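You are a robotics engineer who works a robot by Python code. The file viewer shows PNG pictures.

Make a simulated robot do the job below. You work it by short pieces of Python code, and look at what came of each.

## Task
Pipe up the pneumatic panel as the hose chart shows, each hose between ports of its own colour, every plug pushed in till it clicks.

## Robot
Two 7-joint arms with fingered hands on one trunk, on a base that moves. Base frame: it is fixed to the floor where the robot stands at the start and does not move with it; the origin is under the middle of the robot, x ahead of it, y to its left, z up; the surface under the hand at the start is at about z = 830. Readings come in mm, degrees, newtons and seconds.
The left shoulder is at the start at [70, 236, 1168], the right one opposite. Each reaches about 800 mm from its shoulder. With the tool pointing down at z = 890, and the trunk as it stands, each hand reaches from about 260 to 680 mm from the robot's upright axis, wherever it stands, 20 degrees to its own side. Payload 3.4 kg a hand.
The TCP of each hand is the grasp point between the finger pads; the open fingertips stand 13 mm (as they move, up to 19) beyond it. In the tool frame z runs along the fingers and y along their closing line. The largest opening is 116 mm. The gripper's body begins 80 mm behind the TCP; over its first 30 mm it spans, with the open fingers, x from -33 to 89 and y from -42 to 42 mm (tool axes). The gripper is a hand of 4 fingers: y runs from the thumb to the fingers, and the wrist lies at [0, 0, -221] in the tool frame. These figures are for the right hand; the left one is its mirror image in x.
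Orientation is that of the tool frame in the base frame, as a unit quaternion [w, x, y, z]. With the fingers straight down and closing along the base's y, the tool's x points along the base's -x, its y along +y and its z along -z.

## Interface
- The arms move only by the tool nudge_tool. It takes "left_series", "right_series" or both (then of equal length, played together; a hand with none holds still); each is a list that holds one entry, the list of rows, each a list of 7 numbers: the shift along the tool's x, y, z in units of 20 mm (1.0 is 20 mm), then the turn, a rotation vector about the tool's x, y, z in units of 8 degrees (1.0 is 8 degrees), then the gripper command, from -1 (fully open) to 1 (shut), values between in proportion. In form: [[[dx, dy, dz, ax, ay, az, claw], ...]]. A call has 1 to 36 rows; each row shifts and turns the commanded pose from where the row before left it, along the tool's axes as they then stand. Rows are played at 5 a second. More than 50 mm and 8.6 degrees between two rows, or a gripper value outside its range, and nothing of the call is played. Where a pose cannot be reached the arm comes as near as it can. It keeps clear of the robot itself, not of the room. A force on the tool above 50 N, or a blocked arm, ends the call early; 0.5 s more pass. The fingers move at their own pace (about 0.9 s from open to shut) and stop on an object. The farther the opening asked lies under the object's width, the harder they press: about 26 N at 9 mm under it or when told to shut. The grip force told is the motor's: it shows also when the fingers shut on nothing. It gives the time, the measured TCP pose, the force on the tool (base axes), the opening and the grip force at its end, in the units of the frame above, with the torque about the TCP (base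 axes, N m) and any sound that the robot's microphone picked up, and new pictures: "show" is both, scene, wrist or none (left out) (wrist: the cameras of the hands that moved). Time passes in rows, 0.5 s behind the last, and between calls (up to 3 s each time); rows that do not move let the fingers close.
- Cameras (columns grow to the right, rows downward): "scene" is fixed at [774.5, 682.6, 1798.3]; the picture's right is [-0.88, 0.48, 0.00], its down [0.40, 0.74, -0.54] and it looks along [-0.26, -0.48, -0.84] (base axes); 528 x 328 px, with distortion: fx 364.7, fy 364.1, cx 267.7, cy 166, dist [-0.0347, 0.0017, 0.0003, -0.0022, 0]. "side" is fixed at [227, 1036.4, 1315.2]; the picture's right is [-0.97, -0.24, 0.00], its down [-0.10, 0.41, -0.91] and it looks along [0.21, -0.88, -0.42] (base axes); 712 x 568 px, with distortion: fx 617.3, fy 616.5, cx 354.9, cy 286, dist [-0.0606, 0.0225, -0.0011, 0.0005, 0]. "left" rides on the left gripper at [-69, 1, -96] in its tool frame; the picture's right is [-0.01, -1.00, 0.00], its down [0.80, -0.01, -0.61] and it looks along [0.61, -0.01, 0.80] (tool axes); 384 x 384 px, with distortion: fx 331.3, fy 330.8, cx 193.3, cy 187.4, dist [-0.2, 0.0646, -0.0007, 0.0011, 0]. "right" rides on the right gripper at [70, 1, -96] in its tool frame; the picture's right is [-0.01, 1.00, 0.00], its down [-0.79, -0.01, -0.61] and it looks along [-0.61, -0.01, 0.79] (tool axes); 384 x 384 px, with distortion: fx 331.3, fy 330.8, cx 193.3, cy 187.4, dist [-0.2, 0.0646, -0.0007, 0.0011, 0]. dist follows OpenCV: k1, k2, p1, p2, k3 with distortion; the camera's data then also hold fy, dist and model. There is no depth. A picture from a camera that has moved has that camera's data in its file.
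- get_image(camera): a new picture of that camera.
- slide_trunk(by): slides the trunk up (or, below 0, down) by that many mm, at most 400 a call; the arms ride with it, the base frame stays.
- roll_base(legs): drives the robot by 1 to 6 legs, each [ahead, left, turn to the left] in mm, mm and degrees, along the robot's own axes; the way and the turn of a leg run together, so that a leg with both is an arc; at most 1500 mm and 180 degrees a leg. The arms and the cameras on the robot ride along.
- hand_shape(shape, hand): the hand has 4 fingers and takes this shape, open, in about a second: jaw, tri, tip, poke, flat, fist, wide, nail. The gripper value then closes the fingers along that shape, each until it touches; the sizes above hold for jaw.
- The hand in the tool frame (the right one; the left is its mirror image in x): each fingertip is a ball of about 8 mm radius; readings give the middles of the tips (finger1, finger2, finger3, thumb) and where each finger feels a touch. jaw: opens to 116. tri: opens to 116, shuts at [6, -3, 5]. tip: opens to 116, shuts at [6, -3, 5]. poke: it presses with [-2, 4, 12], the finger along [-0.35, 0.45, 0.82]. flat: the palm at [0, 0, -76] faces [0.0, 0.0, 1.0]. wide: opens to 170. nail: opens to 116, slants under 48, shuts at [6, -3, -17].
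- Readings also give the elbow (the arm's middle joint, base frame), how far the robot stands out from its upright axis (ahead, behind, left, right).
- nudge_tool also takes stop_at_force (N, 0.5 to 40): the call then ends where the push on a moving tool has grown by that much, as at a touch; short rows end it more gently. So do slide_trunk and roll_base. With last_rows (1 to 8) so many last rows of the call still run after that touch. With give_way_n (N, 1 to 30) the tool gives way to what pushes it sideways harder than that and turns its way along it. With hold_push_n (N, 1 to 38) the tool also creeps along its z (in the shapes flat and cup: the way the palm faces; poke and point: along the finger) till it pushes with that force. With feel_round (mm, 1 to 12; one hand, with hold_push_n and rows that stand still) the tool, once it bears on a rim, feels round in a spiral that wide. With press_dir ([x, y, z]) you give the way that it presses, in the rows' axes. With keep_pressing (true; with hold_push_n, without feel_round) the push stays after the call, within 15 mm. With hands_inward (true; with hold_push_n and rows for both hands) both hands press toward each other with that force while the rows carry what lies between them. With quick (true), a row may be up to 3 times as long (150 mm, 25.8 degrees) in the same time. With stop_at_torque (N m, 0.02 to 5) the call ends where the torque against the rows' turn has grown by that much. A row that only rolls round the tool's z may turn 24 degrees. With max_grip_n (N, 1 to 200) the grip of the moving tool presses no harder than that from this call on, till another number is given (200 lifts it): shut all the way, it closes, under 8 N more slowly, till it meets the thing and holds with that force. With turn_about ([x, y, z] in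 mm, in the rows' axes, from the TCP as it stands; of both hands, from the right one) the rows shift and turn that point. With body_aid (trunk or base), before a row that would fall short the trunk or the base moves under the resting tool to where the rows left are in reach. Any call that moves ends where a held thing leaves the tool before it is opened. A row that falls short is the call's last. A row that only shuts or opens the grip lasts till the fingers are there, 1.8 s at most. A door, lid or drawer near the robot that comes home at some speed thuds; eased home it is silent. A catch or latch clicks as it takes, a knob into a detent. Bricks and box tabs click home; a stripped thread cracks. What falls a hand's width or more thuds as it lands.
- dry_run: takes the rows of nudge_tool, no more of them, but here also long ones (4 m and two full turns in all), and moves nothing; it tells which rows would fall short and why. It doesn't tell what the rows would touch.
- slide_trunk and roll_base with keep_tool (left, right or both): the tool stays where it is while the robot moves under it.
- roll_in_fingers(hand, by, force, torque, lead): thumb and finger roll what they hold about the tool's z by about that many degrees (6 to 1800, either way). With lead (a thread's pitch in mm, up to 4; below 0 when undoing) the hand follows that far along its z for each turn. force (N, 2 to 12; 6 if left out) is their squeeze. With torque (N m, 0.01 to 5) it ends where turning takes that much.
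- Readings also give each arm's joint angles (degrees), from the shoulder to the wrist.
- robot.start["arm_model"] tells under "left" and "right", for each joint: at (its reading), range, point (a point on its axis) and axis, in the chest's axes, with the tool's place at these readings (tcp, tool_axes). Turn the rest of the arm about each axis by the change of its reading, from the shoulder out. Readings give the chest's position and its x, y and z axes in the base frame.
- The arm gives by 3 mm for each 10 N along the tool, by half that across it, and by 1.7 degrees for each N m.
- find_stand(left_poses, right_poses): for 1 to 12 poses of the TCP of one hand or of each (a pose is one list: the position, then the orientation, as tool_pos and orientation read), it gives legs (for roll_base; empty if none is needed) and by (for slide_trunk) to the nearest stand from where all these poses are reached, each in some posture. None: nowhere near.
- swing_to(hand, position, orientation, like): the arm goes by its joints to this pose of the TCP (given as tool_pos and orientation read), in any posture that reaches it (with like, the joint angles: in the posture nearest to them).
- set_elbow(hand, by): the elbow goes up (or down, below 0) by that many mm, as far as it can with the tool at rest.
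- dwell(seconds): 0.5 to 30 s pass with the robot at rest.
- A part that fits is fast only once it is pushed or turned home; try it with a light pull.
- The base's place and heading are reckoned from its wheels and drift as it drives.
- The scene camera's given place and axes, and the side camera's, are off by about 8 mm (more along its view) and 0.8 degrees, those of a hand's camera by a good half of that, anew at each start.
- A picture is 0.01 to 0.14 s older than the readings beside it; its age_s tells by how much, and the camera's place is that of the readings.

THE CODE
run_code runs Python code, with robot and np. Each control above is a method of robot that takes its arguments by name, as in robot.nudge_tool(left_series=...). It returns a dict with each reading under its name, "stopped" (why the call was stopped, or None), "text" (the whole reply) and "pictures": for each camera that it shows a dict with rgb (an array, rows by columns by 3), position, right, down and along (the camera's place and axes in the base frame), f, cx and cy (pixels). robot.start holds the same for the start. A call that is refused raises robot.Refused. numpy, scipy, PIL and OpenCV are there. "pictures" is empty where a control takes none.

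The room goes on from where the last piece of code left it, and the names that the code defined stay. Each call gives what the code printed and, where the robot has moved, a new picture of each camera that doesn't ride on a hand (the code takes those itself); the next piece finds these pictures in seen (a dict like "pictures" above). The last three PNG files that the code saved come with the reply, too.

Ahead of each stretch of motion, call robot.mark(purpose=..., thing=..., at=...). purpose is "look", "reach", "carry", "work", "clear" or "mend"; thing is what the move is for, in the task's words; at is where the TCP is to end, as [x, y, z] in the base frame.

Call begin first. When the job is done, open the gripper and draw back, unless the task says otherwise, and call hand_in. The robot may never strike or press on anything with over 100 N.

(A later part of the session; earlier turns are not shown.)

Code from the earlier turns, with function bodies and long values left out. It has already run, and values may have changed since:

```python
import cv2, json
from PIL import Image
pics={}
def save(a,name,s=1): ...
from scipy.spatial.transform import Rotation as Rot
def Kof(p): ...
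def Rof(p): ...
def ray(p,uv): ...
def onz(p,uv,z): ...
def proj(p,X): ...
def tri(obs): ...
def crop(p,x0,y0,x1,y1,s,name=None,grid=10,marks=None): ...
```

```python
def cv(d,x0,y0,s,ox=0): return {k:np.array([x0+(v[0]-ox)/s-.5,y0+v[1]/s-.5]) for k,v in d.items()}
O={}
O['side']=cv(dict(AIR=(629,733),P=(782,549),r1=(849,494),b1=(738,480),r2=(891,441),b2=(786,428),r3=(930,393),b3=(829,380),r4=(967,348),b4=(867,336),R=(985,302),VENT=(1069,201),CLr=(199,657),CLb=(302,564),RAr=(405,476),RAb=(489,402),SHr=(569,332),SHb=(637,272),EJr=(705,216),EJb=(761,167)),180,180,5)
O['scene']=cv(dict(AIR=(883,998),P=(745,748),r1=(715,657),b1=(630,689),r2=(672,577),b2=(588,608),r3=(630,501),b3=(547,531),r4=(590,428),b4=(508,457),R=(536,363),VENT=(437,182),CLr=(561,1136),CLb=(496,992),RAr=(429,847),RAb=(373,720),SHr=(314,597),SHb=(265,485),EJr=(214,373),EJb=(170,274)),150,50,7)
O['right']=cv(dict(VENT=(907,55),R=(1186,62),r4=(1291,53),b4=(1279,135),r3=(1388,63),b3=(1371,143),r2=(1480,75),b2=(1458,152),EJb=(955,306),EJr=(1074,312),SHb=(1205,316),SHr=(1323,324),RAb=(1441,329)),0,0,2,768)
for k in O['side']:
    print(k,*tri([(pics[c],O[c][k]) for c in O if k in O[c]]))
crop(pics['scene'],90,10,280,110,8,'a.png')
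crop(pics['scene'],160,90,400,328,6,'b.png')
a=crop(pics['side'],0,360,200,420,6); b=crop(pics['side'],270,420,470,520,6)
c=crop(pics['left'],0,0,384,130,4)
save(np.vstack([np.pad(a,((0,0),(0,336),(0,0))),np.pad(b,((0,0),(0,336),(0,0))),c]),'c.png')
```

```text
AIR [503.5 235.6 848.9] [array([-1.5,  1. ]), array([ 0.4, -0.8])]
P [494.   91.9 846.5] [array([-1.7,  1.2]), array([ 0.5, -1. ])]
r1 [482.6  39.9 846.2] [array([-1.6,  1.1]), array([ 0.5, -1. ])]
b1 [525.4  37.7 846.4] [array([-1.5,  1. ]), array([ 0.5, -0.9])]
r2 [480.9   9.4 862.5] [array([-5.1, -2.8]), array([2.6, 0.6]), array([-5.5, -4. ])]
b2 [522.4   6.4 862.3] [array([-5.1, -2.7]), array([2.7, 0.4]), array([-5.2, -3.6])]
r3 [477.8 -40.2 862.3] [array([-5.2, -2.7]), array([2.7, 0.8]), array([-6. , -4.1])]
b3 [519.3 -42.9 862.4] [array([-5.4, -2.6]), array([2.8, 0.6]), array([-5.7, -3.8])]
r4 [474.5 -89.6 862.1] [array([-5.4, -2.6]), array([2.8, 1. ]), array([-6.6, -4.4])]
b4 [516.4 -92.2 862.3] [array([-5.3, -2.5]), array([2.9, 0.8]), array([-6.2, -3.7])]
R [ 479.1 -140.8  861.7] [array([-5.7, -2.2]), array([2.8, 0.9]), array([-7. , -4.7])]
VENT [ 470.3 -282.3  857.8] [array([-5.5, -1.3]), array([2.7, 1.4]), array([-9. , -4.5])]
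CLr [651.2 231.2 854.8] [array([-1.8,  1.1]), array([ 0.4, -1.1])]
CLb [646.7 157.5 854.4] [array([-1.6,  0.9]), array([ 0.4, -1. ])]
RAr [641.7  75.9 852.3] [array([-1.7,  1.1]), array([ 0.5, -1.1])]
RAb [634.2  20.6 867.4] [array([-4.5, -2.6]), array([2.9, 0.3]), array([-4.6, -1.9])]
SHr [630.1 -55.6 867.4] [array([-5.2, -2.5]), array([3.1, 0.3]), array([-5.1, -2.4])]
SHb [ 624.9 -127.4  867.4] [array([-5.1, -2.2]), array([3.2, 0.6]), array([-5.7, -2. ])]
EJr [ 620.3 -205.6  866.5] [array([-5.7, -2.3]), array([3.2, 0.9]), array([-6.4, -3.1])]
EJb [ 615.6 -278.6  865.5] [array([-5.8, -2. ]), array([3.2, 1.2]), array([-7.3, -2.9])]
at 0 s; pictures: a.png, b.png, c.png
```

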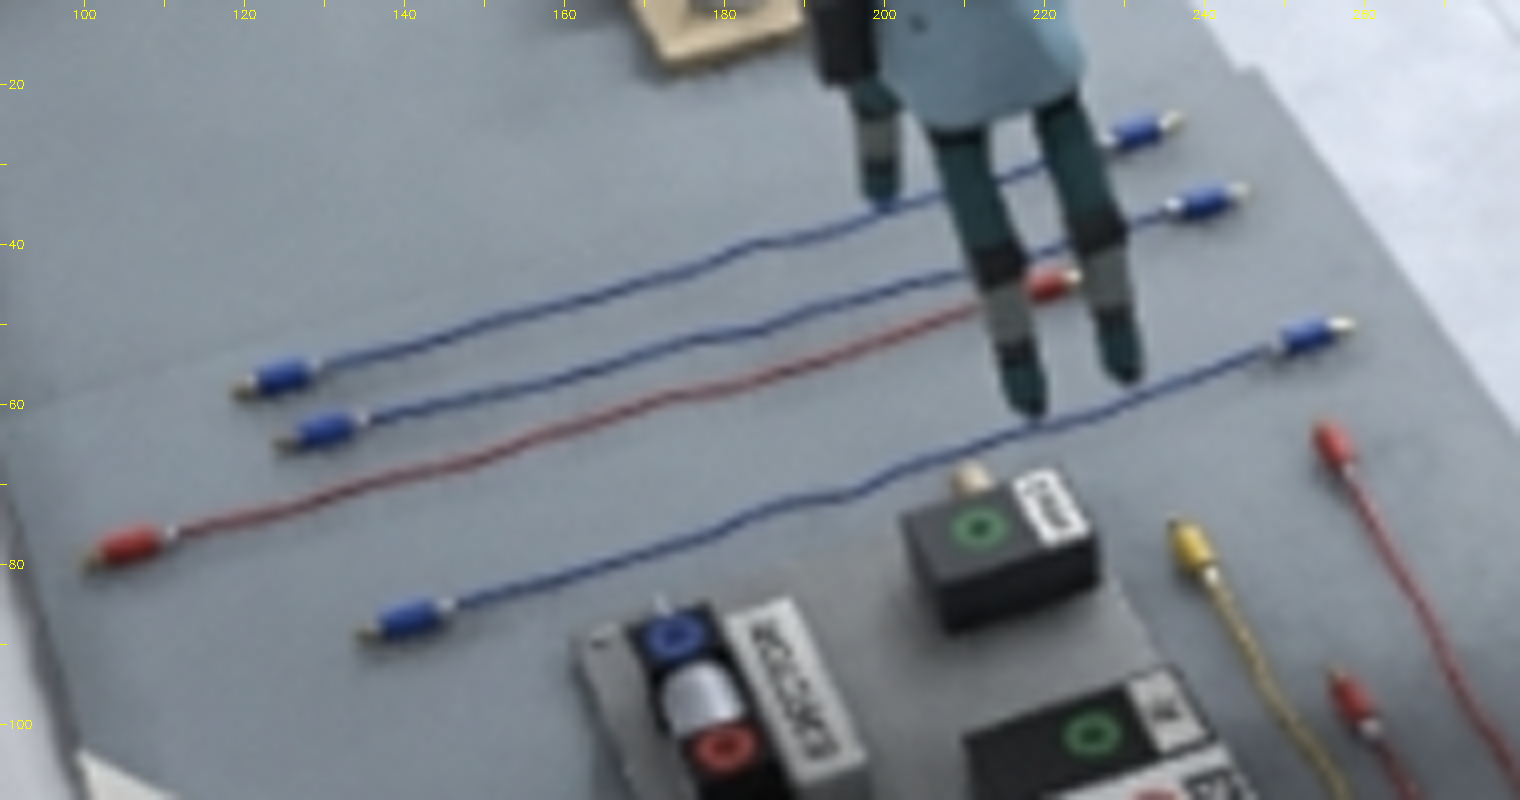

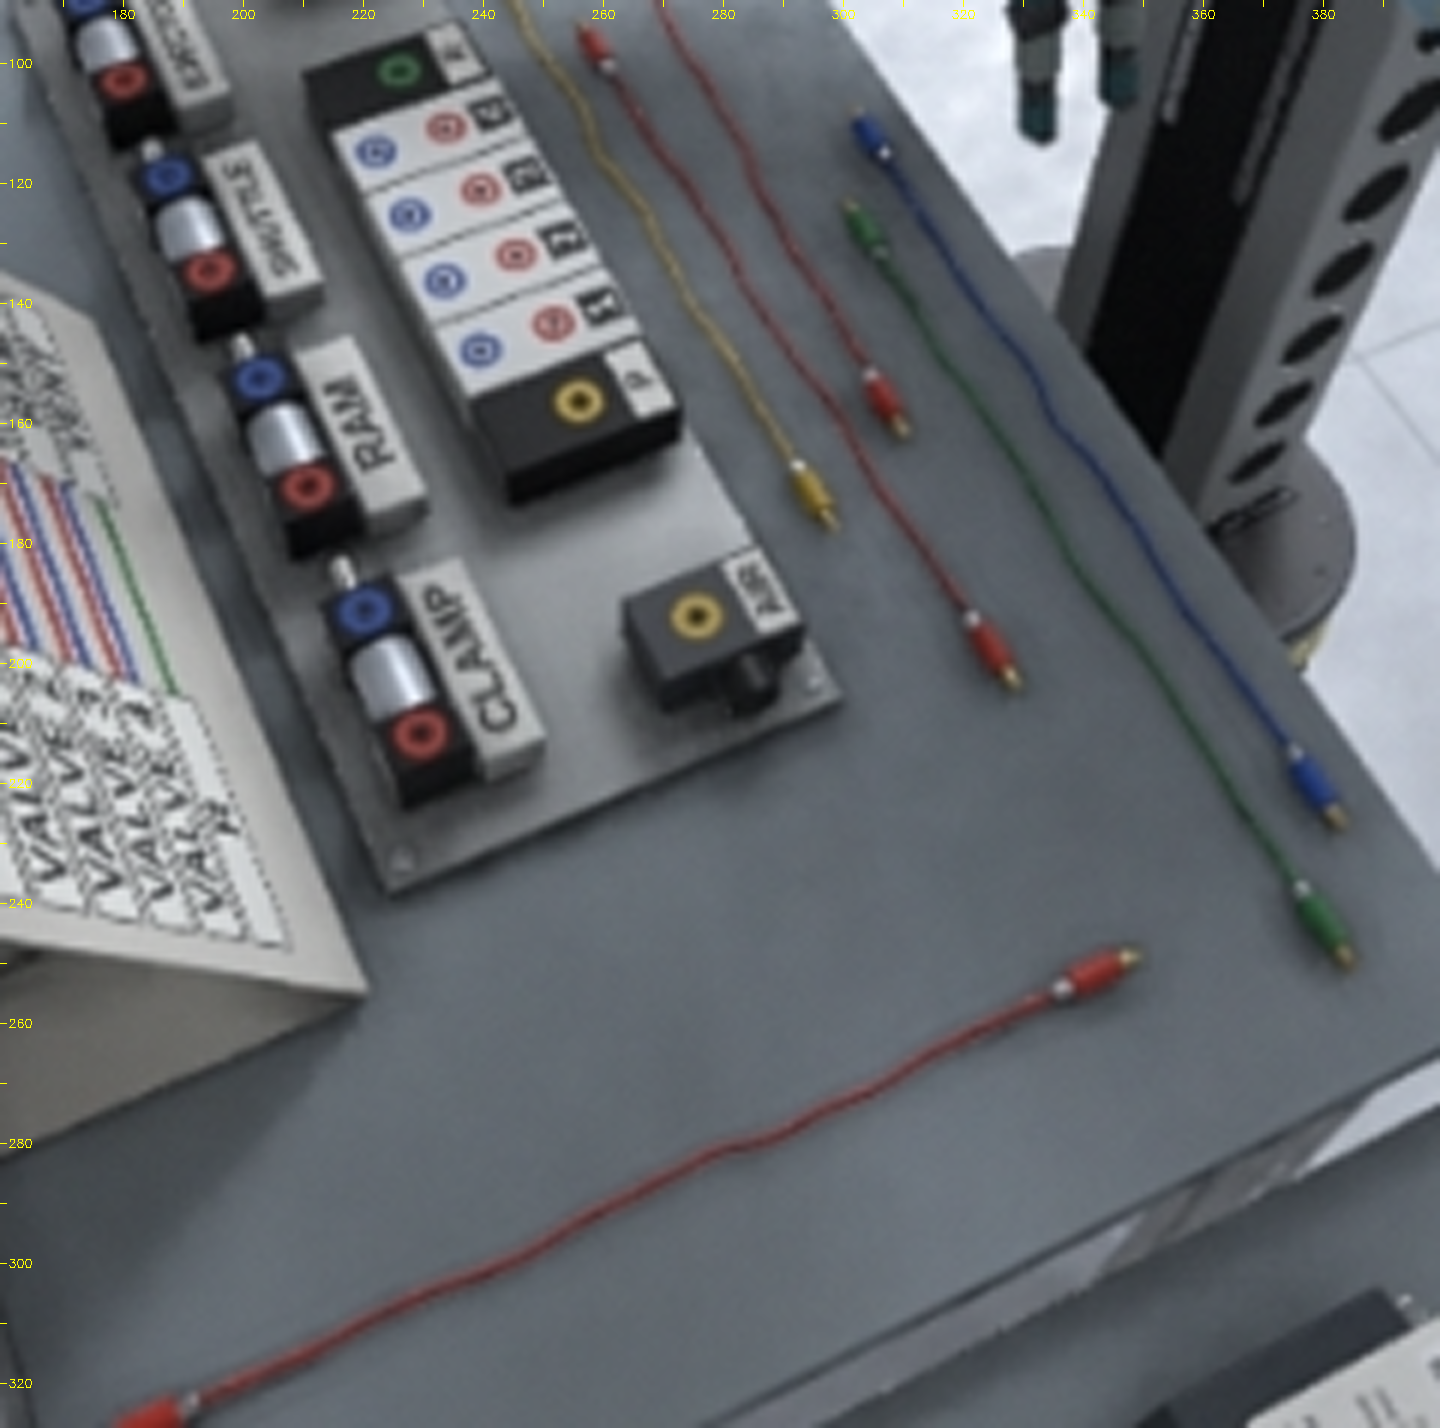

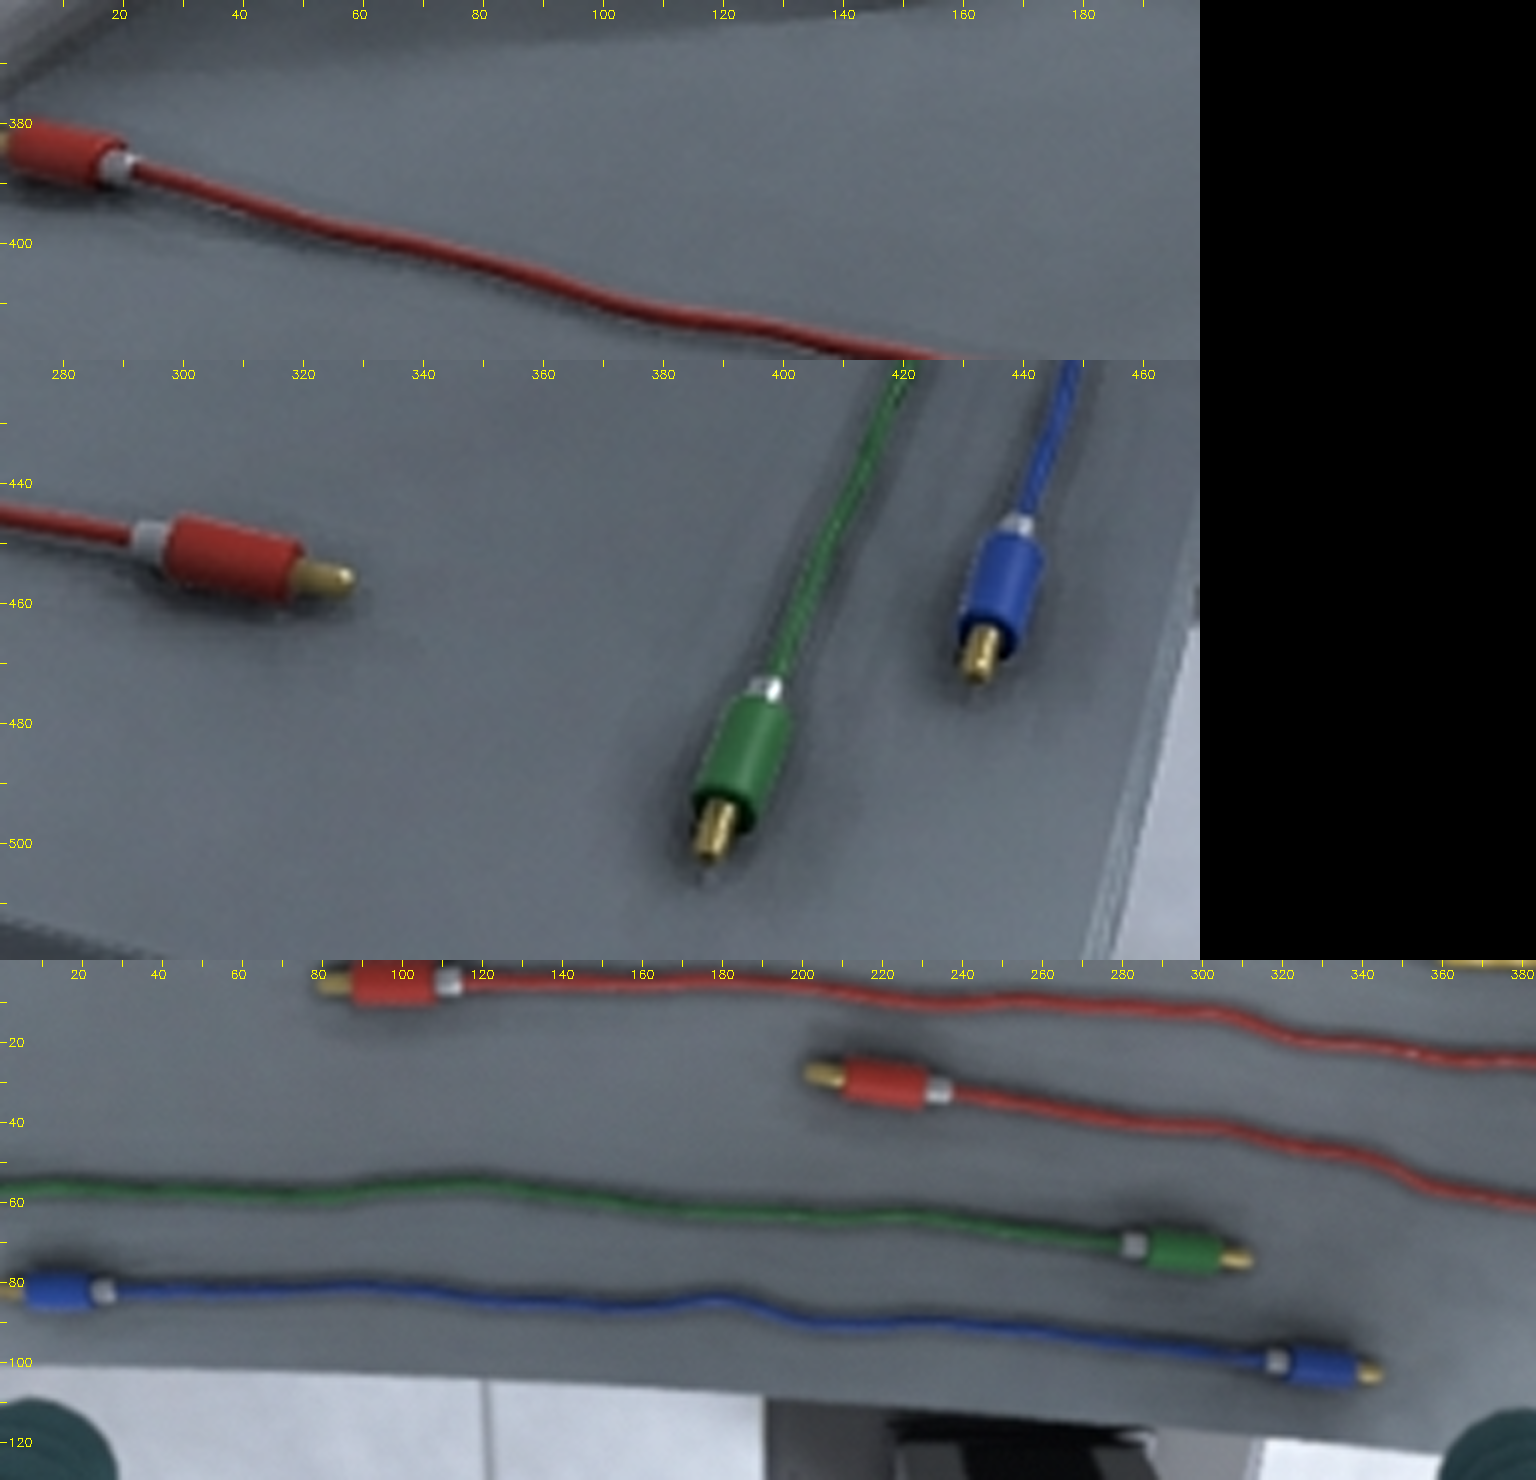

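```python
O['side'].update(cv(dict(Y_L=(985,797),Y_R=(1266,311),R1_L=(1003,1018),R1_R=(1277,417),R2_L=(1203,773),R2_R=(1477,307),G_R=(1400,648),B1_R=(1525,588),B2_F=(636,166),B2_N=(1542,257),R4_F=(524,92),R4_N=(1350,178),B3_F=(726,88),B3_N=(1559,180),B4_F=(737,66),B4_N=(1556,139)),180,180,5))
O['side'].update(cv(dict(R3_N=(234,558-360),G_L=(742,757-360),B1_L=(1001,592-360)),270,420,6))
O['side'].update(cv(dict(R3_F=(62,154)),0,360,6))
O['scene'].update(cv(dict(B4_F=(283,377),B4_N=(1136,133),B3_F=(325,431),B3_N=(1205,202),R4_F=(131,546),B2_F=(408,620),B2_N=(1308,335),R2_R=(1333,444),Y_R=(1192,546),R1_R=(1351,698)),90,10,8))
O['scene'].update(cv(dict(B1_R=(868,133),G_R=(865,229),R2_L=(885,400),Y_L=(813,491),R1_L=(991,647),B1_L=(1314,782),G_L=(1323,921),R3_N=(1096,972)),160,90,6))
O['left']=cv(dict(R1_L=(393,983-960),R2_L=(885,1084-960),G_R=(1185,1253-960),B1_R=(1323,1368-960),B1_L=(58,1293-960)),0,0,4)
def Rq(q): return Rot.from_quat([q[1],q[2],q[3],q[0]]).as_matrix()
def qR(R):
    q=Rot.from_matrix(R).as_quat(); return [float(q[3]),float(q[0]),float(q[1]),float(q[2])]
S=robot.start
tips={h:np.array(S[h+'_tool_pos'])+np.array(S[h+'_fingertips'])@Rq(S[h+'_orientation']).T for h in ('left','right')}
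allt=np.vstack([tips['left'],tips['right']])
print(allt); print(proj(pics['side'],allt)); print(proj(pics['scene'],allt))
crop(pics['side'],340,80,460,150,10,'a.png',marks=proj(pics['side'],allt))
crop(pics['scene'],185,10,360,125,8,'b.png',marks=proj(pics['scene'],allt))
crop(pics['right'],0,90,384,280,4,'c.png',marks=proj(pics['right'],tips['right']));
```

```text
[[ 374.9  273.1 1167.4]
 [ 337.4  273.4 1168. ]
 [ 337.4  141.8 1168.8]
 [ 374.5  141.4 1168.2]
 [ 468.9  -82.5 1099.5]
 [ 507.1  -81.8 1100.1]
 [ 506.6 -213.9 1099.6]
 [ 468.5 -213.2 1099.3]]
[[384.2 128.7]
 [414.1 129.7]
 [428.1 111.9]
 [402.3 111.2]
 [370.8 127.6]
 [350.5 126.4]
 [366.5 114.8]
 [384.8 115.8]]
[[335.9 112.8]
 [349.5 106.8]
 [318.4  71.5]
 [305.6  76.6]
 [233.5  56.9]
 [221.2  61.3]
 [203.   35. ]
 [214.8  31.3]]
at 0 s; pictures: a.png, b.png, c.png
```

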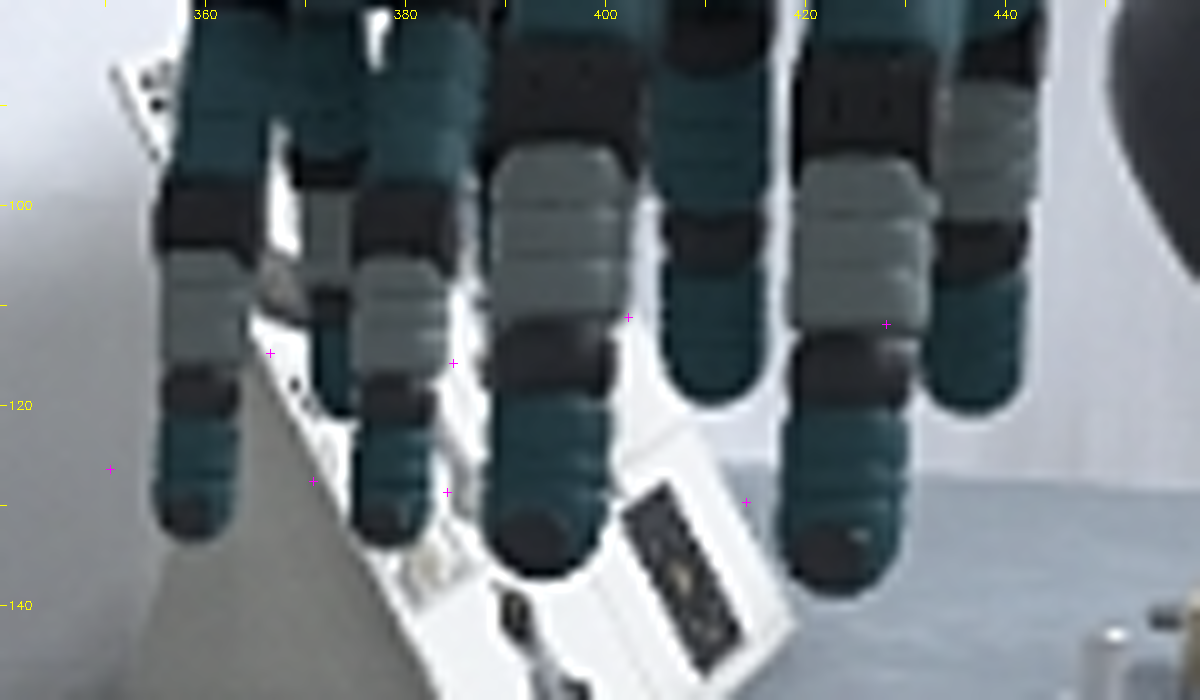

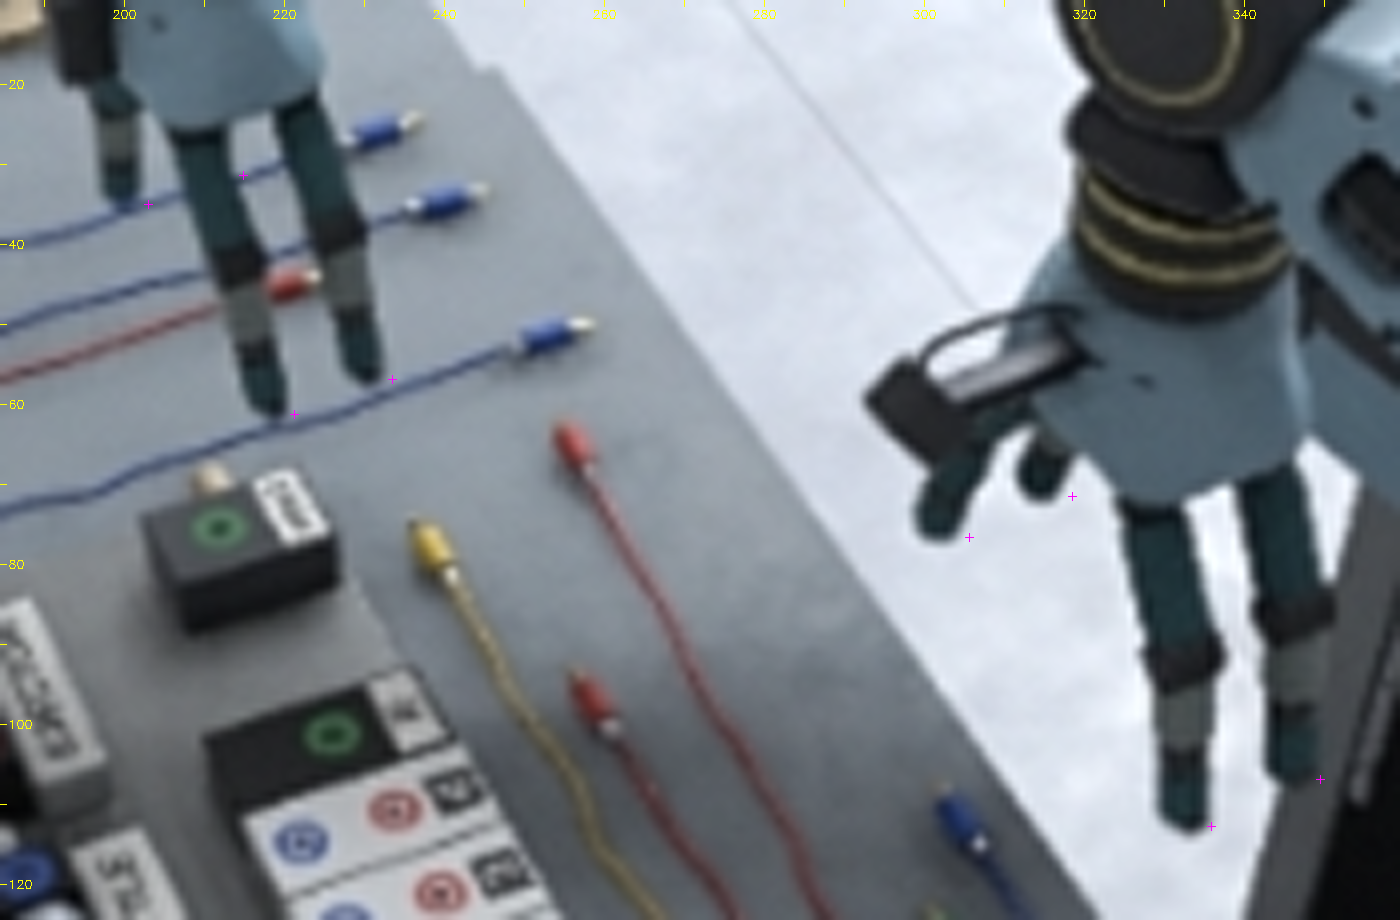

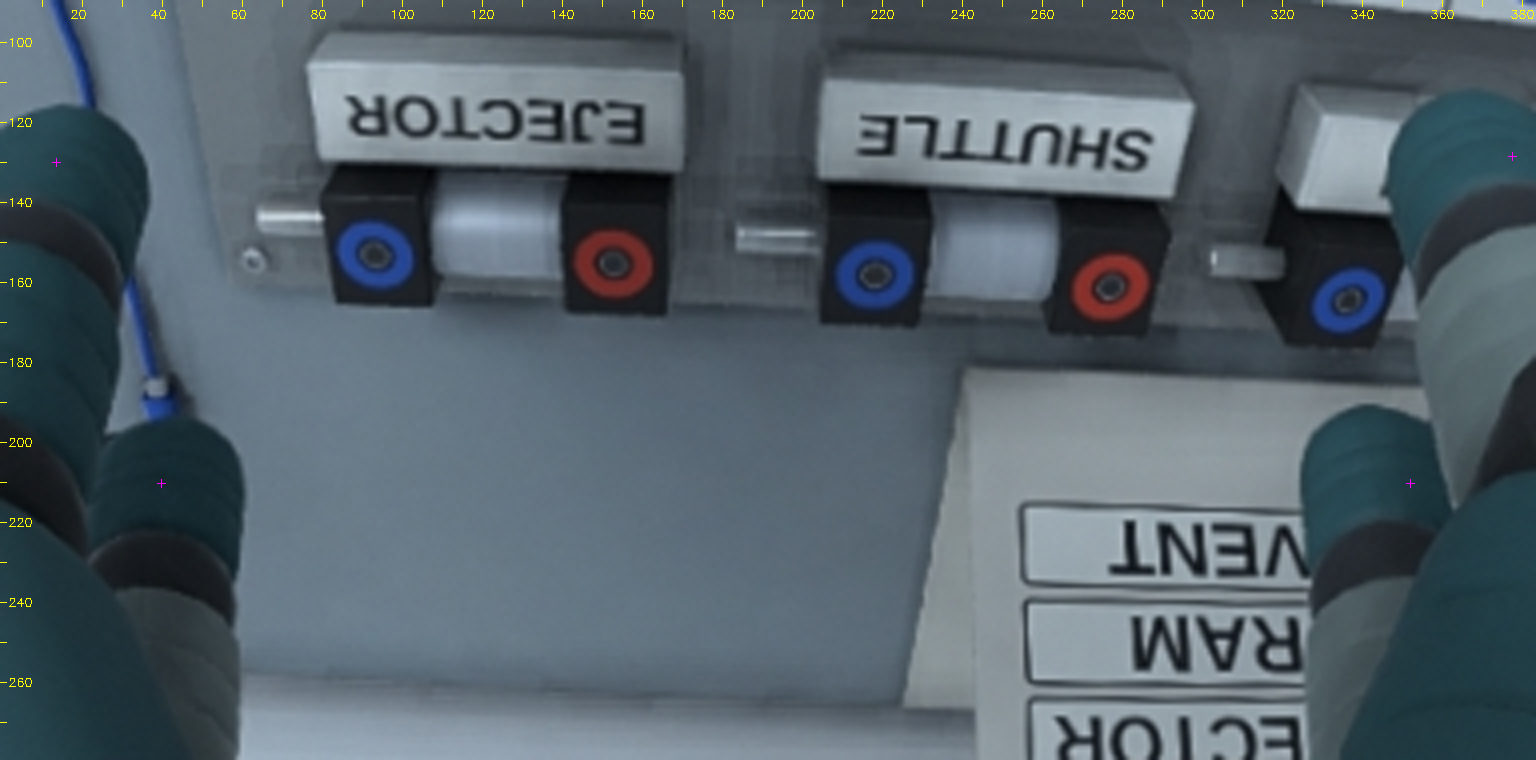

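```python
from scipy.optimize import least_squares
KN=[]  # (cam, pic, X, uv, sigma)
for i,uv in {0:(543,520),1:(840,538),2:(972,365),3:(712,357),4:(390,510),5:(192,502)}.items(): KN.append(('side',pics['side'],allt[i],np.array([340+uv[0]/10-.5,80+uv[1]/10-.5]),0.8))
for i,uv in {0:(1184,808),1:(1293,762),2:(1042,478),3:(938,517),4:(363,362),5:(267,397),6:(121,188)}.items(): KN.append(('scene',pics['scene'],allt[i],np.array([185+uv[0]/8-.5,10+uv[1]/8-.5]),0.6))
for i,uv in {4:(1472,172),5:(1372,478),6:(165,495),7:(68,187)}.items(): KN.append(('right',pics['right'],allt[i],np.array([uv[0]/4-.5,90+uv[1]/4-.5]),3))
OB=[(c,pics[c],k,uv,0.4) for c in O for k,uv in O[c].items()]
CAL={c:np.zeros(6) for c in ('scene','side','left','right')}
def corr(p,c,d=None):
    d=CAL[c] if d is None else d
    R=Rof(p); R2=R@Rot.from_rotvec(np.radians(d[3:])).as_matrix()
    q=dict(p); q['position']=np.array(p['position'])+R@d[:3]; q['right'],q['down'],q['along']=R2.T
    return q
PORTS=['AIR','P','r1','b1','r2','b2','r3','b3','r4','b4','R','VENT','CLr','CLb','RAr','RAb','SHr','SHb','EJr','EJb']
def grp(k):
    if k in ('P','r1','b1','r2','b2','r3','b3','r4','b4','R'): return 0
    if k in PORTS: return 1 if k[:2] in('CL','RA','SH','EJ') else 2
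    if '_' in k: return 3
    return None
PT={}
ZP={3:(837,3)}
def bundle(verbose=True):
    names=sorted({o[2] for o in OB}); cams=list(CAL)
    X0=[PT[k] if k in PT else onz(*[(corr(o[1],o[0]),o[3]) for o in OB if o[2]==k][0],837 if grp(k)==3 else 865) for k in names]
    x0=np.r_[np.concatenate([CAL[c] for c in cams]),[862,868,862,837],np.ravel(X0)]
    groups={}
    for o in OB: groups.setdefault((o[0],id(o[1])),[o[1],[],[],[]]); g=groups[(o[0],id(o[1]))]; g[1].append(names.index(o[2])); g[2].append(o[3]); g[3].append(o[4])
    def f(x):
        D={c:x[6*i:6*i+6] for i,c in enumerate(cams)}; zg=x[24:28]; X=x[28:].reshape(-1,3); r=[]
        for (c,_),(p,ii,uv,sg) in groups.items(): r.append(((proj(corr(p,c,D[c]),X[ii])-np.array(uv))/np.array(sg)[:,None]).ravel())
        for c,p,Xk,uv,s in KN: r.append((proj(corr(p,c,D[c]),Xk)-uv)/s)
        for c in cams:
            s=np.array([6,6,10,.6,.6,.6]) if c in('scene','side') else np.array([3,3,4,.4,.4,.4]); r.append(D[c]/s)
        r.append(np.array([(X[i,2]-zg[grp(k)])/0.3 for i,k in enumerate(names) if grp(k) is not None]))
        r.append(np.array([(zg[g]-z)/s for g,(z,s) in ZP.items()]))
        return np.concatenate(r)
    s=least_squares(f,x0,loss='soft_l1',f_scale=2)
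    for i,c in enumerate(cams): CAL[c]=s.x[6*i:6*i+6]
    for k,X in zip(names,s.x[28:].reshape(-1,3)): PT[k]=X
    if verbose:
        print('rms',np.sqrt(np.mean(s.fun**2)),'zg',s.x[24:28])
        for c in cams: print(c,np.round(CAL[c],2).tolist())
bundle()
for k in PORTS+[k for k in PT if k not in PORTS]: print(k,PT[k])
for h in ['Y','R1','R2','G','B1']: print(h,np.linalg.norm(PT[h+'_L']-PT[h+'_R']))
for h in ['R3','R4','B2','B3','B4']: print(h,np.linalg.norm(PT[h+'_N']-PT[h+'_F']))
sd=corr(pics['side'],'side'); sc=corr(pics['scene'],'scene')
for nm,a,b in [('chartTL',(41,182.5),(139.5,243.5)),('chartTR',(196,129.5),(100,103.5)),('chartBL',(154,358.5),(220.5,255))]:
    print(nm,tri([(sd,a),(sc,b)]))
print('table edge',onz(sd,[(445,555),(522,225)],830),'wall',onz(sc,[(154,285),(89,61)],830))
```

```text
rms 0.32291451823390155 zg [867.4 872.1 867.4 830.5]
scene [-0.33, 2.72, -0.04, -0.16, 0.56, 0.02]
side [-4.46, -0.05, 1.92, 0.31, -0.45, -0.26]
left [-0.38, -0.57, 0.74, 0.0, -0.06, 0.05]
right [1.15, -1.33, -5.14, -0.3, 0.18, 0.32]
AIR [505.5 256.9 867.4]
P [496.5 118.8 867.3]
r1 [485.8  68.8 867.4]
b1 [527.5  66.6 867.4]
r2 [482.5  19.  867.4]
b2 [523.9  16.  867.3]
r3 [479.3 -30.7 867.4]
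b3 [520.8 -33.5 867.4]
r4 [476.1 -80.  867.4]
b4 [517.8 -82.7 867.4]
R [ 480.8 -131.   867.4]
VENT [ 471.6 -268.3  867.4]
CLr [649.7 251.6 872.1]
CLb [645.7 180.3 872.1]
RAr [640.5 102.7 872.1]
RAb [635.6  30.4 872.1]
SHr [631.4 -46.2 872.1]
SHb [ 625.7 -118.   872.1]
EJr [ 621.1 -195.5  872.1]
EJb [ 615.5 -266.7  872.1]
B1_L [277.9 462.9 830.5]
B1_R [249.6   9.9 830.5]
B2_F [ 713.2 -376.5  830.5]
B2_N [ 262.6 -352.4  830.5]
B3_F [ 708.5 -518.1  830.5]
B3_N [ 260.6 -469.3  830.5]
B4_F [ 715.6 -563.9  830.5]
B4_N [ 265.9 -537.8  830.5]
G_L [318.1 520.2 830.5]
G_R [289.1  68.6 830.5]
R1_L [374.3 325.8 830.5]
R1_R [ 357.4 -128.1  830.5]
R2_L [341.5 173.3 830.5]
R2_R [ 287.4 -277.7  830.5]
R3_F [875.9 463.2 830.5]
R3_N [425.8 489.9 830.5]
R4_F [ 812.4 -484.8  830.5]
R4_N [ 362.4 -446.3  830.5]
Y_L [405.9 205.1 830.5]
Y_R [ 377.8 -248.2  830.5]
Y 454.16287039456023
R1 454.2621056679769
R2 454.28095437572796
G 452.55564606031834
B1 453.8480038600656
R3 450.90571825334496
R4 451.72760182535296
B2 451.25292098381607
B3 450.54319640276725
B4 450.5242725126838
chartTL (array([ 870.7,  327.5, 1085.5]), [array([-0.7,  0.3]), array([ 0.2, -0.5])])
chartTR (array([ 842. ,  -89.5, 1085.3]), [array([ 0.3, -0.2]), array([-0.1,  0.3])])
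chartBL (array([722.5, 335.7, 823.5]), [array([ 0.4, -0.2]), array([-0.1,  0.2])])
table edge [[ 251.2  601.2  830. ]
 [ 185.6 -416.4  830. ]] wall [[ 908.8  328.1  830. ]
 [ 845.1 -609.3  830. ]]
at 0 s; pictures: none, as the robot has not moved
```

```python
robot.mark(purpose='reach',thing='hose plug',at=S['right_tool_pos'])
r=robot.hand_shape(shape='tip',hand='right')
print(r['text'])
p=robot.get_image(camera='right')['pictures']['right']; save(p['rgb'],'a.png',2)
p=robot.get_image(camera='side')['pictures']['side']; crop(p,320,0,460,150,7,'b.png');
```

```text
t: 0.9
left_tool_pos: [356.1, 207.3, 1173.3]
left_orientation: [-0.001, 0.0, 1.0, -0.001]
left_ft_force: [0.0, 1.5, 0.6]
left_torque: [-0.03, -0.03, 0.0]
left_gripper_width: 116.0
left_finger_force: 0.0
left_shape: jaw
left_fingertips: [[-18.7, 65.7, 5.5], [18.8, 66.0, 5.0], [18.8, -65.6, 4.5], [-18.3, -66.0, 5.0]]
left_joint angles: [115.8, 55.4, -75.1, 114.0, -59.5, 115.2, -22.4]
left_elbow: [228.9, 446.9, 1250.7]
right_tool_pos: [487.7, -147.9, 1104.7]
right_orientation: [0.0, 0.0, 1.0, 0.0]
right_ft_force: [-0.6, 0.3, -0.5]
right_torque: [-0.01, 0.02, 0.0]
right_gripper_width: 115.8
right_finger_force: 0.0
right_shape: tip
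right_fingertips: [[19.0, 65.5, 5.0], [-19.2, 66.2, 4.4], [-18.7, -65.9, 4.9], [19.4, -65.2, 5.2]]
right_joint angles: [94.0, 33.1, -66.9, 88.9, -86.9, 115.3, 147.1]
right_elbow: [313.2, -360.9, 1196.0]
trunk travel left (down, up): [-675.0, 265.0]
robot x, y, heading: [-1.2, 0.2, 0.2]
stands out: [537.0, 263.0, 515.0, 438.0]
chest position: [3.2, -1.1, 1168.4]
chest axes: [[1.0, 0.0, -0.0027], [0.0, 1.0, -0.0003], [0.0027, 0.0003, 1.0]]
at 1 s; pictures: scene, side, a.png, b.png
```

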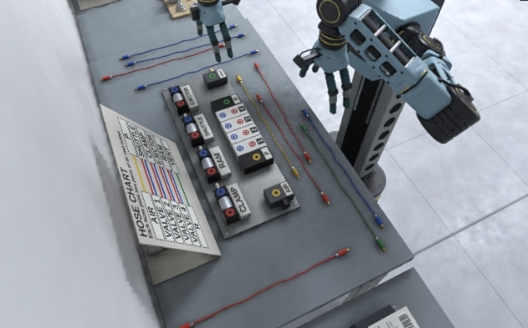

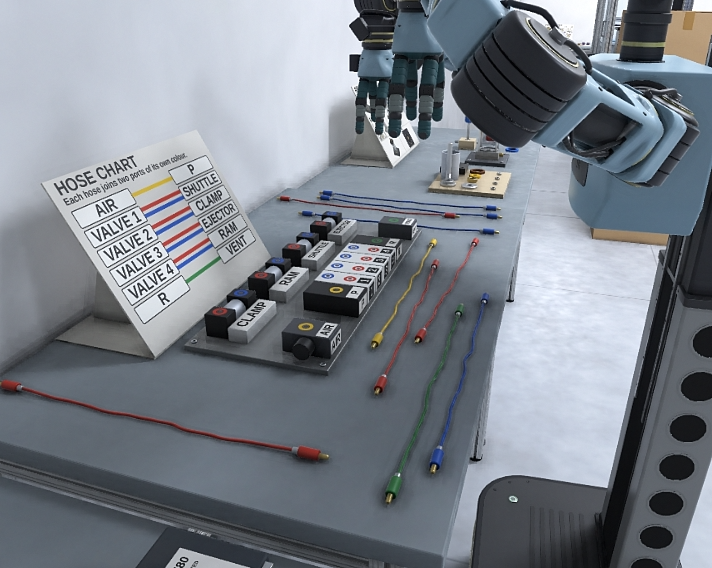

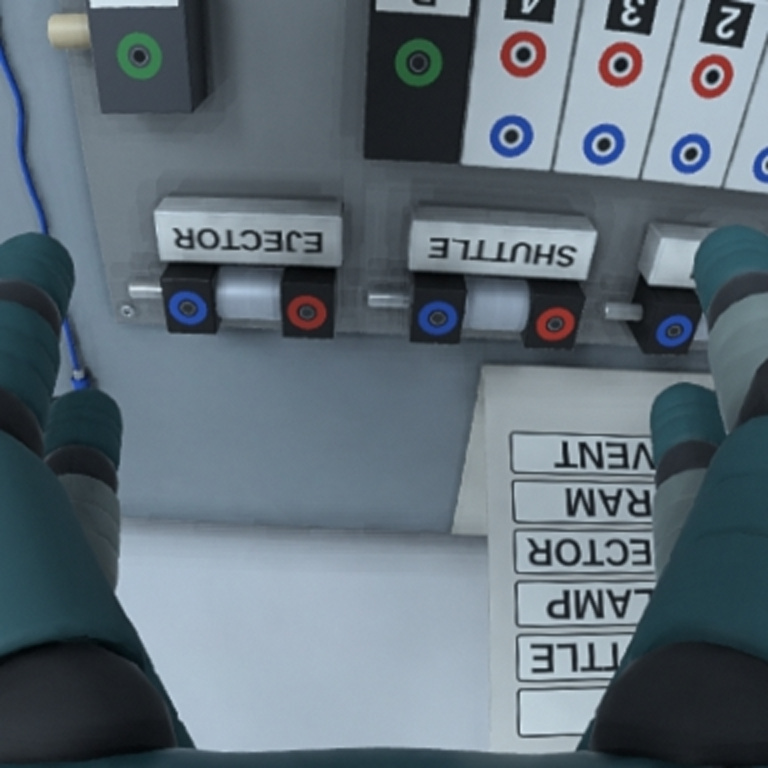

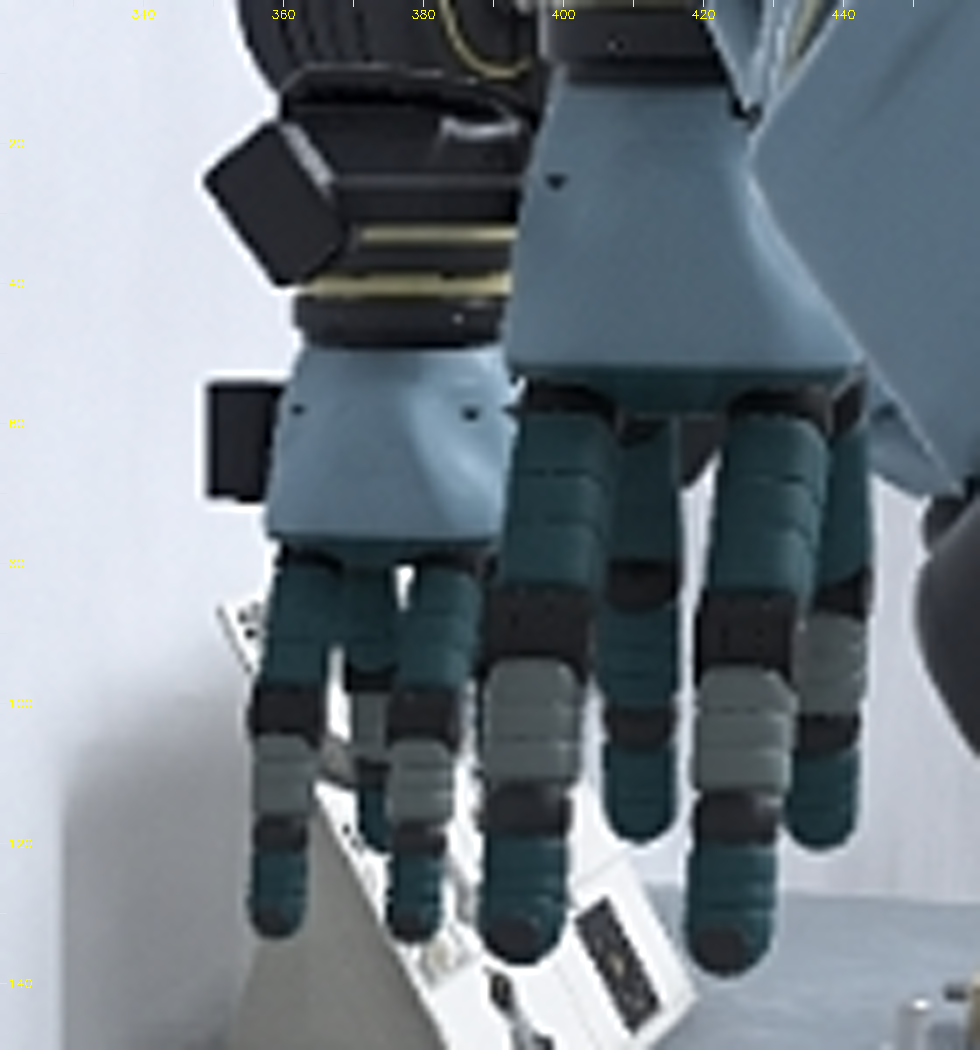

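```python
AM=S['arm_model']
def rodr(a,t):
    K=np.array([[0,-a[2],a[1]],[a[2],0,-a[0]],[-a[1],a[0],0]]); return np.eye(3)+np.sin(t)*K+(1-np.cos(t))*K@K
AX={h:np.array(AM[h]['axis'])/np.linalg.norm(AM[h]['axis'],axis=1)[:,None] for h in AM}
PO={h:np.array(AM[h]['point']) for h in AM}; RG={h:np.array(AM[h]['range']) for h in AM}; Q0={h:np.array(AM[h]['at']) for h in AM}
CH=np.array(S['chest position']); CA=np.array(S['chest axes']).T
def fk(h,q,ch=None,CAx=None):
    ch=CH if ch is None else ch; C=CA if CAx is None else CAx
    R=C.copy(); t=np.array(ch,float); pts=[];axs=[]
    for i in range(7):
        pts.append(R@PO[h][i]+t); axs.append(R@AX[h][i])
        Ri=rodr(AX[h][i],np.radians(q[i]-Q0[h][i])); t=t+R@(PO[h][i]-Ri@PO[h][i]); R=R@Ri
    return R@np.array(AM[h]['tcp'])+t, R@np.array(AM[h]['tool_axes']).T, np.array(pts),np.array(axs)
def rv(R):
    return Rot.from_matrix(R).as_rotvec()
def margin(h,q): return np.minimum(q-RG[h][:,0],RG[h][:,1]-q)
def ik(h,P,R,q0,ch=None,it=60,CAx=None,null=True):
    q=np.array(q0,float); lo,hi=RG[h].T
    for k in range(it):
        p,Rt,pts,axs=fk(h,q,ch,CAx)
        e=np.r_[(P-p)/300,rv(R@Rt.T)]
        J=np.vstack([np.cross(axs,p-pts).T/300,axs.T])
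        m=margin(h,q); w=np.clip(m/15,0.03,1)
        Jw=J*w; Ji=w[:,None]*Jw.T@np.linalg.inv(Jw@Jw.T+1e-4*np.eye(6))
        dq=Ji@e
        if null and k<it-8:
            g=np.exp(-(q-lo)/15)-np.exp(-(hi-q)/15); N=np.eye(7)-np.linalg.pinv(J)@J
            dq+=N@g*0.3
        dq*=min(1,0.35/np.abs(dq).max()); q=np.clip(q+np.degrees(dq),lo,hi)
    p,Rt,pts,axs=fk(h,q,ch,CAx)
    return q,np.linalg.norm(P-p)+300*np.linalg.norm(rv(R@Rt.T)),pts
Z=np.array([0,0,1.])
def unit(v): v=np.array(v,float); return v/np.linalg.norm(v)
def az(a): return np.array([np.cos(np.radians(a)),np.sin(np.radians(a)),0])
def toolR(h,p,n,th,cam=1):
    # p pin direction, n the side the fingers point to; th angle of fingers from the pin; cam=1: camera on the hose side
    c,s=np.cos(np.radians(th)),np.sin(np.radians(th))
    z=c*p+s*n; xh=-s*p+c*n
    x=xh*cam*(1 if h=='right' else -1)
    return np.array([x,np.cross(z,x),z]).T
def pickR(h,a,th,cam=1): return toolR(h,az(a),-Z,th,cam)
def insR(h,a,th,cam=1): return toolR(h,-Z,az(a),th,cam)
SEED={'left':[[115,55,-75,114,-60,100,-22],[60,30,-40,90,0,60,0],[90,60,-80,80,-80,80,100],[90,60,-80,80,-80,80,-100],[40,40,-20,90,60,60,-60]]}
SEED['right']=SEED['left']
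def best(h,P,R,ch):
    out=None
    for s in SEED[h]:
        q,e,pts=ik(h,P,R,s,ch,it=40)
        sc=margin(h,q).min()-e
        if out is None or sc>out[0]: out=(sc,q,e,pts)
    return out
import time; t0=time.time()
for dz in (0,100,200):
  ch=CH+[0,0,dz]
  for th in (45,60):
    print('dz',dz,'th',th)
    for h,k,a in [('left','Y_L',90),('right','Y_R',-90),('left','B1_L',90),('right','B1_R',-90),('right','B2_N',180),('right','B2_F',0),('left','R3_N',180),('left','R3_F',0)]:
        sc,q,e,pts=best(h,PT[k],pickR(h,a,th),ch); print('  ',h,k,round(sc),q.round(),pts[3].round())
print(time.time()-t0)
```

```text
dz 0 th 45
   left Y_L 16 [  93.   16. -127.   97.  -98.   99.  -97.] [ 340.  286. 1166.]
   right Y_R 16 [  94.   25. -128.  108. -102.   99.  -94.] [ 328. -331. 1169.]
   left B1_L 11 [  61.   86. -102.  133. -147.  101. -121.] [ 106.  506. 1141.]
   right B1_R 0 [  79.  -23. -116.   80.  -84.  110.  -73.] [ 305. -107. 1110.]
   right B2_N 17 [  83.   69. -114.  102.  -75.   98.  -59.] [ 191. -483. 1142.]
   right B2_F 53 [ 46.  35. -38.  55.  44. -42. -83.] [ 254. -381. 1022.]
   left R3_N -22 [  76.   37. -113.   24.  -76.  109. -106.] [ 296.  377. 1102.]
   left R3_F -183 [  72.   24. -124.    9.  -13.   28.   51.] [ 311.  325. 1073.]
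dz 0 th 60
   left Y_L 23 [  92.   30. -119.  106. -103.   92. -101.] [ 320.  350. 1164.]
   right Y_R 22 [  92.   40. -120.  116. -108.   93. -101.] [ 295. -396. 1161.]
   left B1_L 10 [  58.   97.  -93.  134. -135.   84. -132.] [  63.  509. 1171.]
   right B1_R 10 [  86.  -13. -113.   97.  -86.   97.  -69.] [ 329. -150. 1137.]
   right B2_N 23 [ 73.  81. -99. 116. -87.  92. -55.] [ 137. -503. 1143.]
   right B2_F 31 [ 64.  29. -55.  33.  60. -53. -91.] [ 303. -349. 1075.]
   left R3_N 17 [  81.   52. -108.   47.  -80.   98.  -96.] [ 257.  432. 1130.]
   left R3_F -236 [  80.   20. -137.    9.   -9.   40.   56.] [ 325.  312. 1102.]
dz 100 th 45
   left Y_L 18 [  73.   13. -122.   81. -113.   97. -100.] [ 326.  274. 1176.]
   right Y_R 18 [  74.   22. -124.   92. -117.   97.  -97.] [ 318. -319. 1181.]
   left B1_L 14 [  59.   72. -115.  116. -150.   90. -111.] [ 157.  487. 1202.]
   right B1_R 0 [  55.  -23. -117.   62. -108.  111.  -82.] [ 262. -107. 1121.]
   right B2_N 25 [  64.   59. -107.   86.  -80.   90.  -65.] [ 214. -457. 1187.]
   right B2_F 15 [  55.   22.  -56.   17.   77.  -21. -110.] [ 294. -316. 1129.]
   left R3_N -55 [  62.   36.  -89.   24.  -95.  103. -103.] [ 280.  373. 1157.]
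   left R3_F -206 [  66.   17. -147.    2. -164.  -19. -136.] [ 303.  300. 1137.]
dz 100 th 60
   left Y_L 27 [  74.   27. -116.   93. -116.   88. -103.] [ 313.  334. 1186.]
   right Y_R 27 [  73.   36. -116.  102. -121.   88. -102.] [ 292. -379. 1188.]
   left B1_L 20 [  52.   84. -102.  119. -144.   75. -122.] [ 112.  503. 1228.]
   right B1_R 12 [  63.  -11. -115.   83. -109.   99.  -76.] [ 298. -158. 1137.]
   right B2_N 35 [  60.   71. -101.  102.  -92.   80.  -58.] [ 169. -486. 1205.]
   right B2_F -23 [ 62.  26. -86.  24.  90. -35. -93.] [ 299. -331. 1149.]
   left R3_N 10 [  67.   37. -111.   22.  -72.   88. -106.] [ 282.  376. 1166.]
   left R3_F -292 [  62.   25. -112.    9.  -27.   35.   59.] [ 294.  328. 1139.]
dz 200 th 45
   left Y_L 25 [  54.    5. -116.   54. -126.   90. -109.] [ 285.  234. 1197.]
   right Y_R 25 [  56.   15. -118.   68. -128.   90. -103.] [ 286. -284. 1205.]
   left B1_L 15 [  51.   55. -120.   93. -149.   78. -103.] [ 199.  445. 1247.]
   right B1_R -65 [  25.  -23.  -89.   32. -164.  105. -104.] [ 171. -104. 1150.]
   right B2_N 32 [  50.   43. -104.   59.  -82.   83.  -75.] [ 232. -405. 1222.]
   right B2_F -44 [ 48.  20. -71.  17. -83.   9.  65.] [ 272. -307. 1196.]
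   left R3_N -102 [  56.   38. -101.   31.  -81.   89.  -97.] [ 261.  380. 1235.]
   left R3_F -249 [  61.   14. -147.    2. -164.  -14. -135.] [ 293.  287. 1216.]
dz 200 th 60
   left Y_L 35 [  58.   19. -112.   71. -125.   80. -108.] [ 291.  298. 1218.]
   right Y_R 34 [  58.   28. -113.   82. -129.   80. -105.] [ 279. -343. 1224.]
   left B1_L 16 [  47.   68. -109.   99. -148.   64. -114.] [ 158.  477. 1273.]
   right B1_R 9 [  43.  -14. -112.   60. -128.   94.  -88.] [ 238. -145. 1171.]
   right B2_N 46 [  49.   57. -101.   82.  -93.   69.  -64.] [ 197. -451. 1251.]
   right B2_F -77 [ 56.  16. -90.   9. -73.  23.  72.] [ 293. -287. 1216.]
   left R3_N -41 [ 55.  40. -98.  31. -82.  78. -99.] [ 254.  388. 1234.]
   left R3_F -336 [  71.   23. -147.   22. -164.  -14. -126.] [ 307.  325. 1262.]
4.8361499309539795
at 1 s; pictures: none, as the robot has not moved
```

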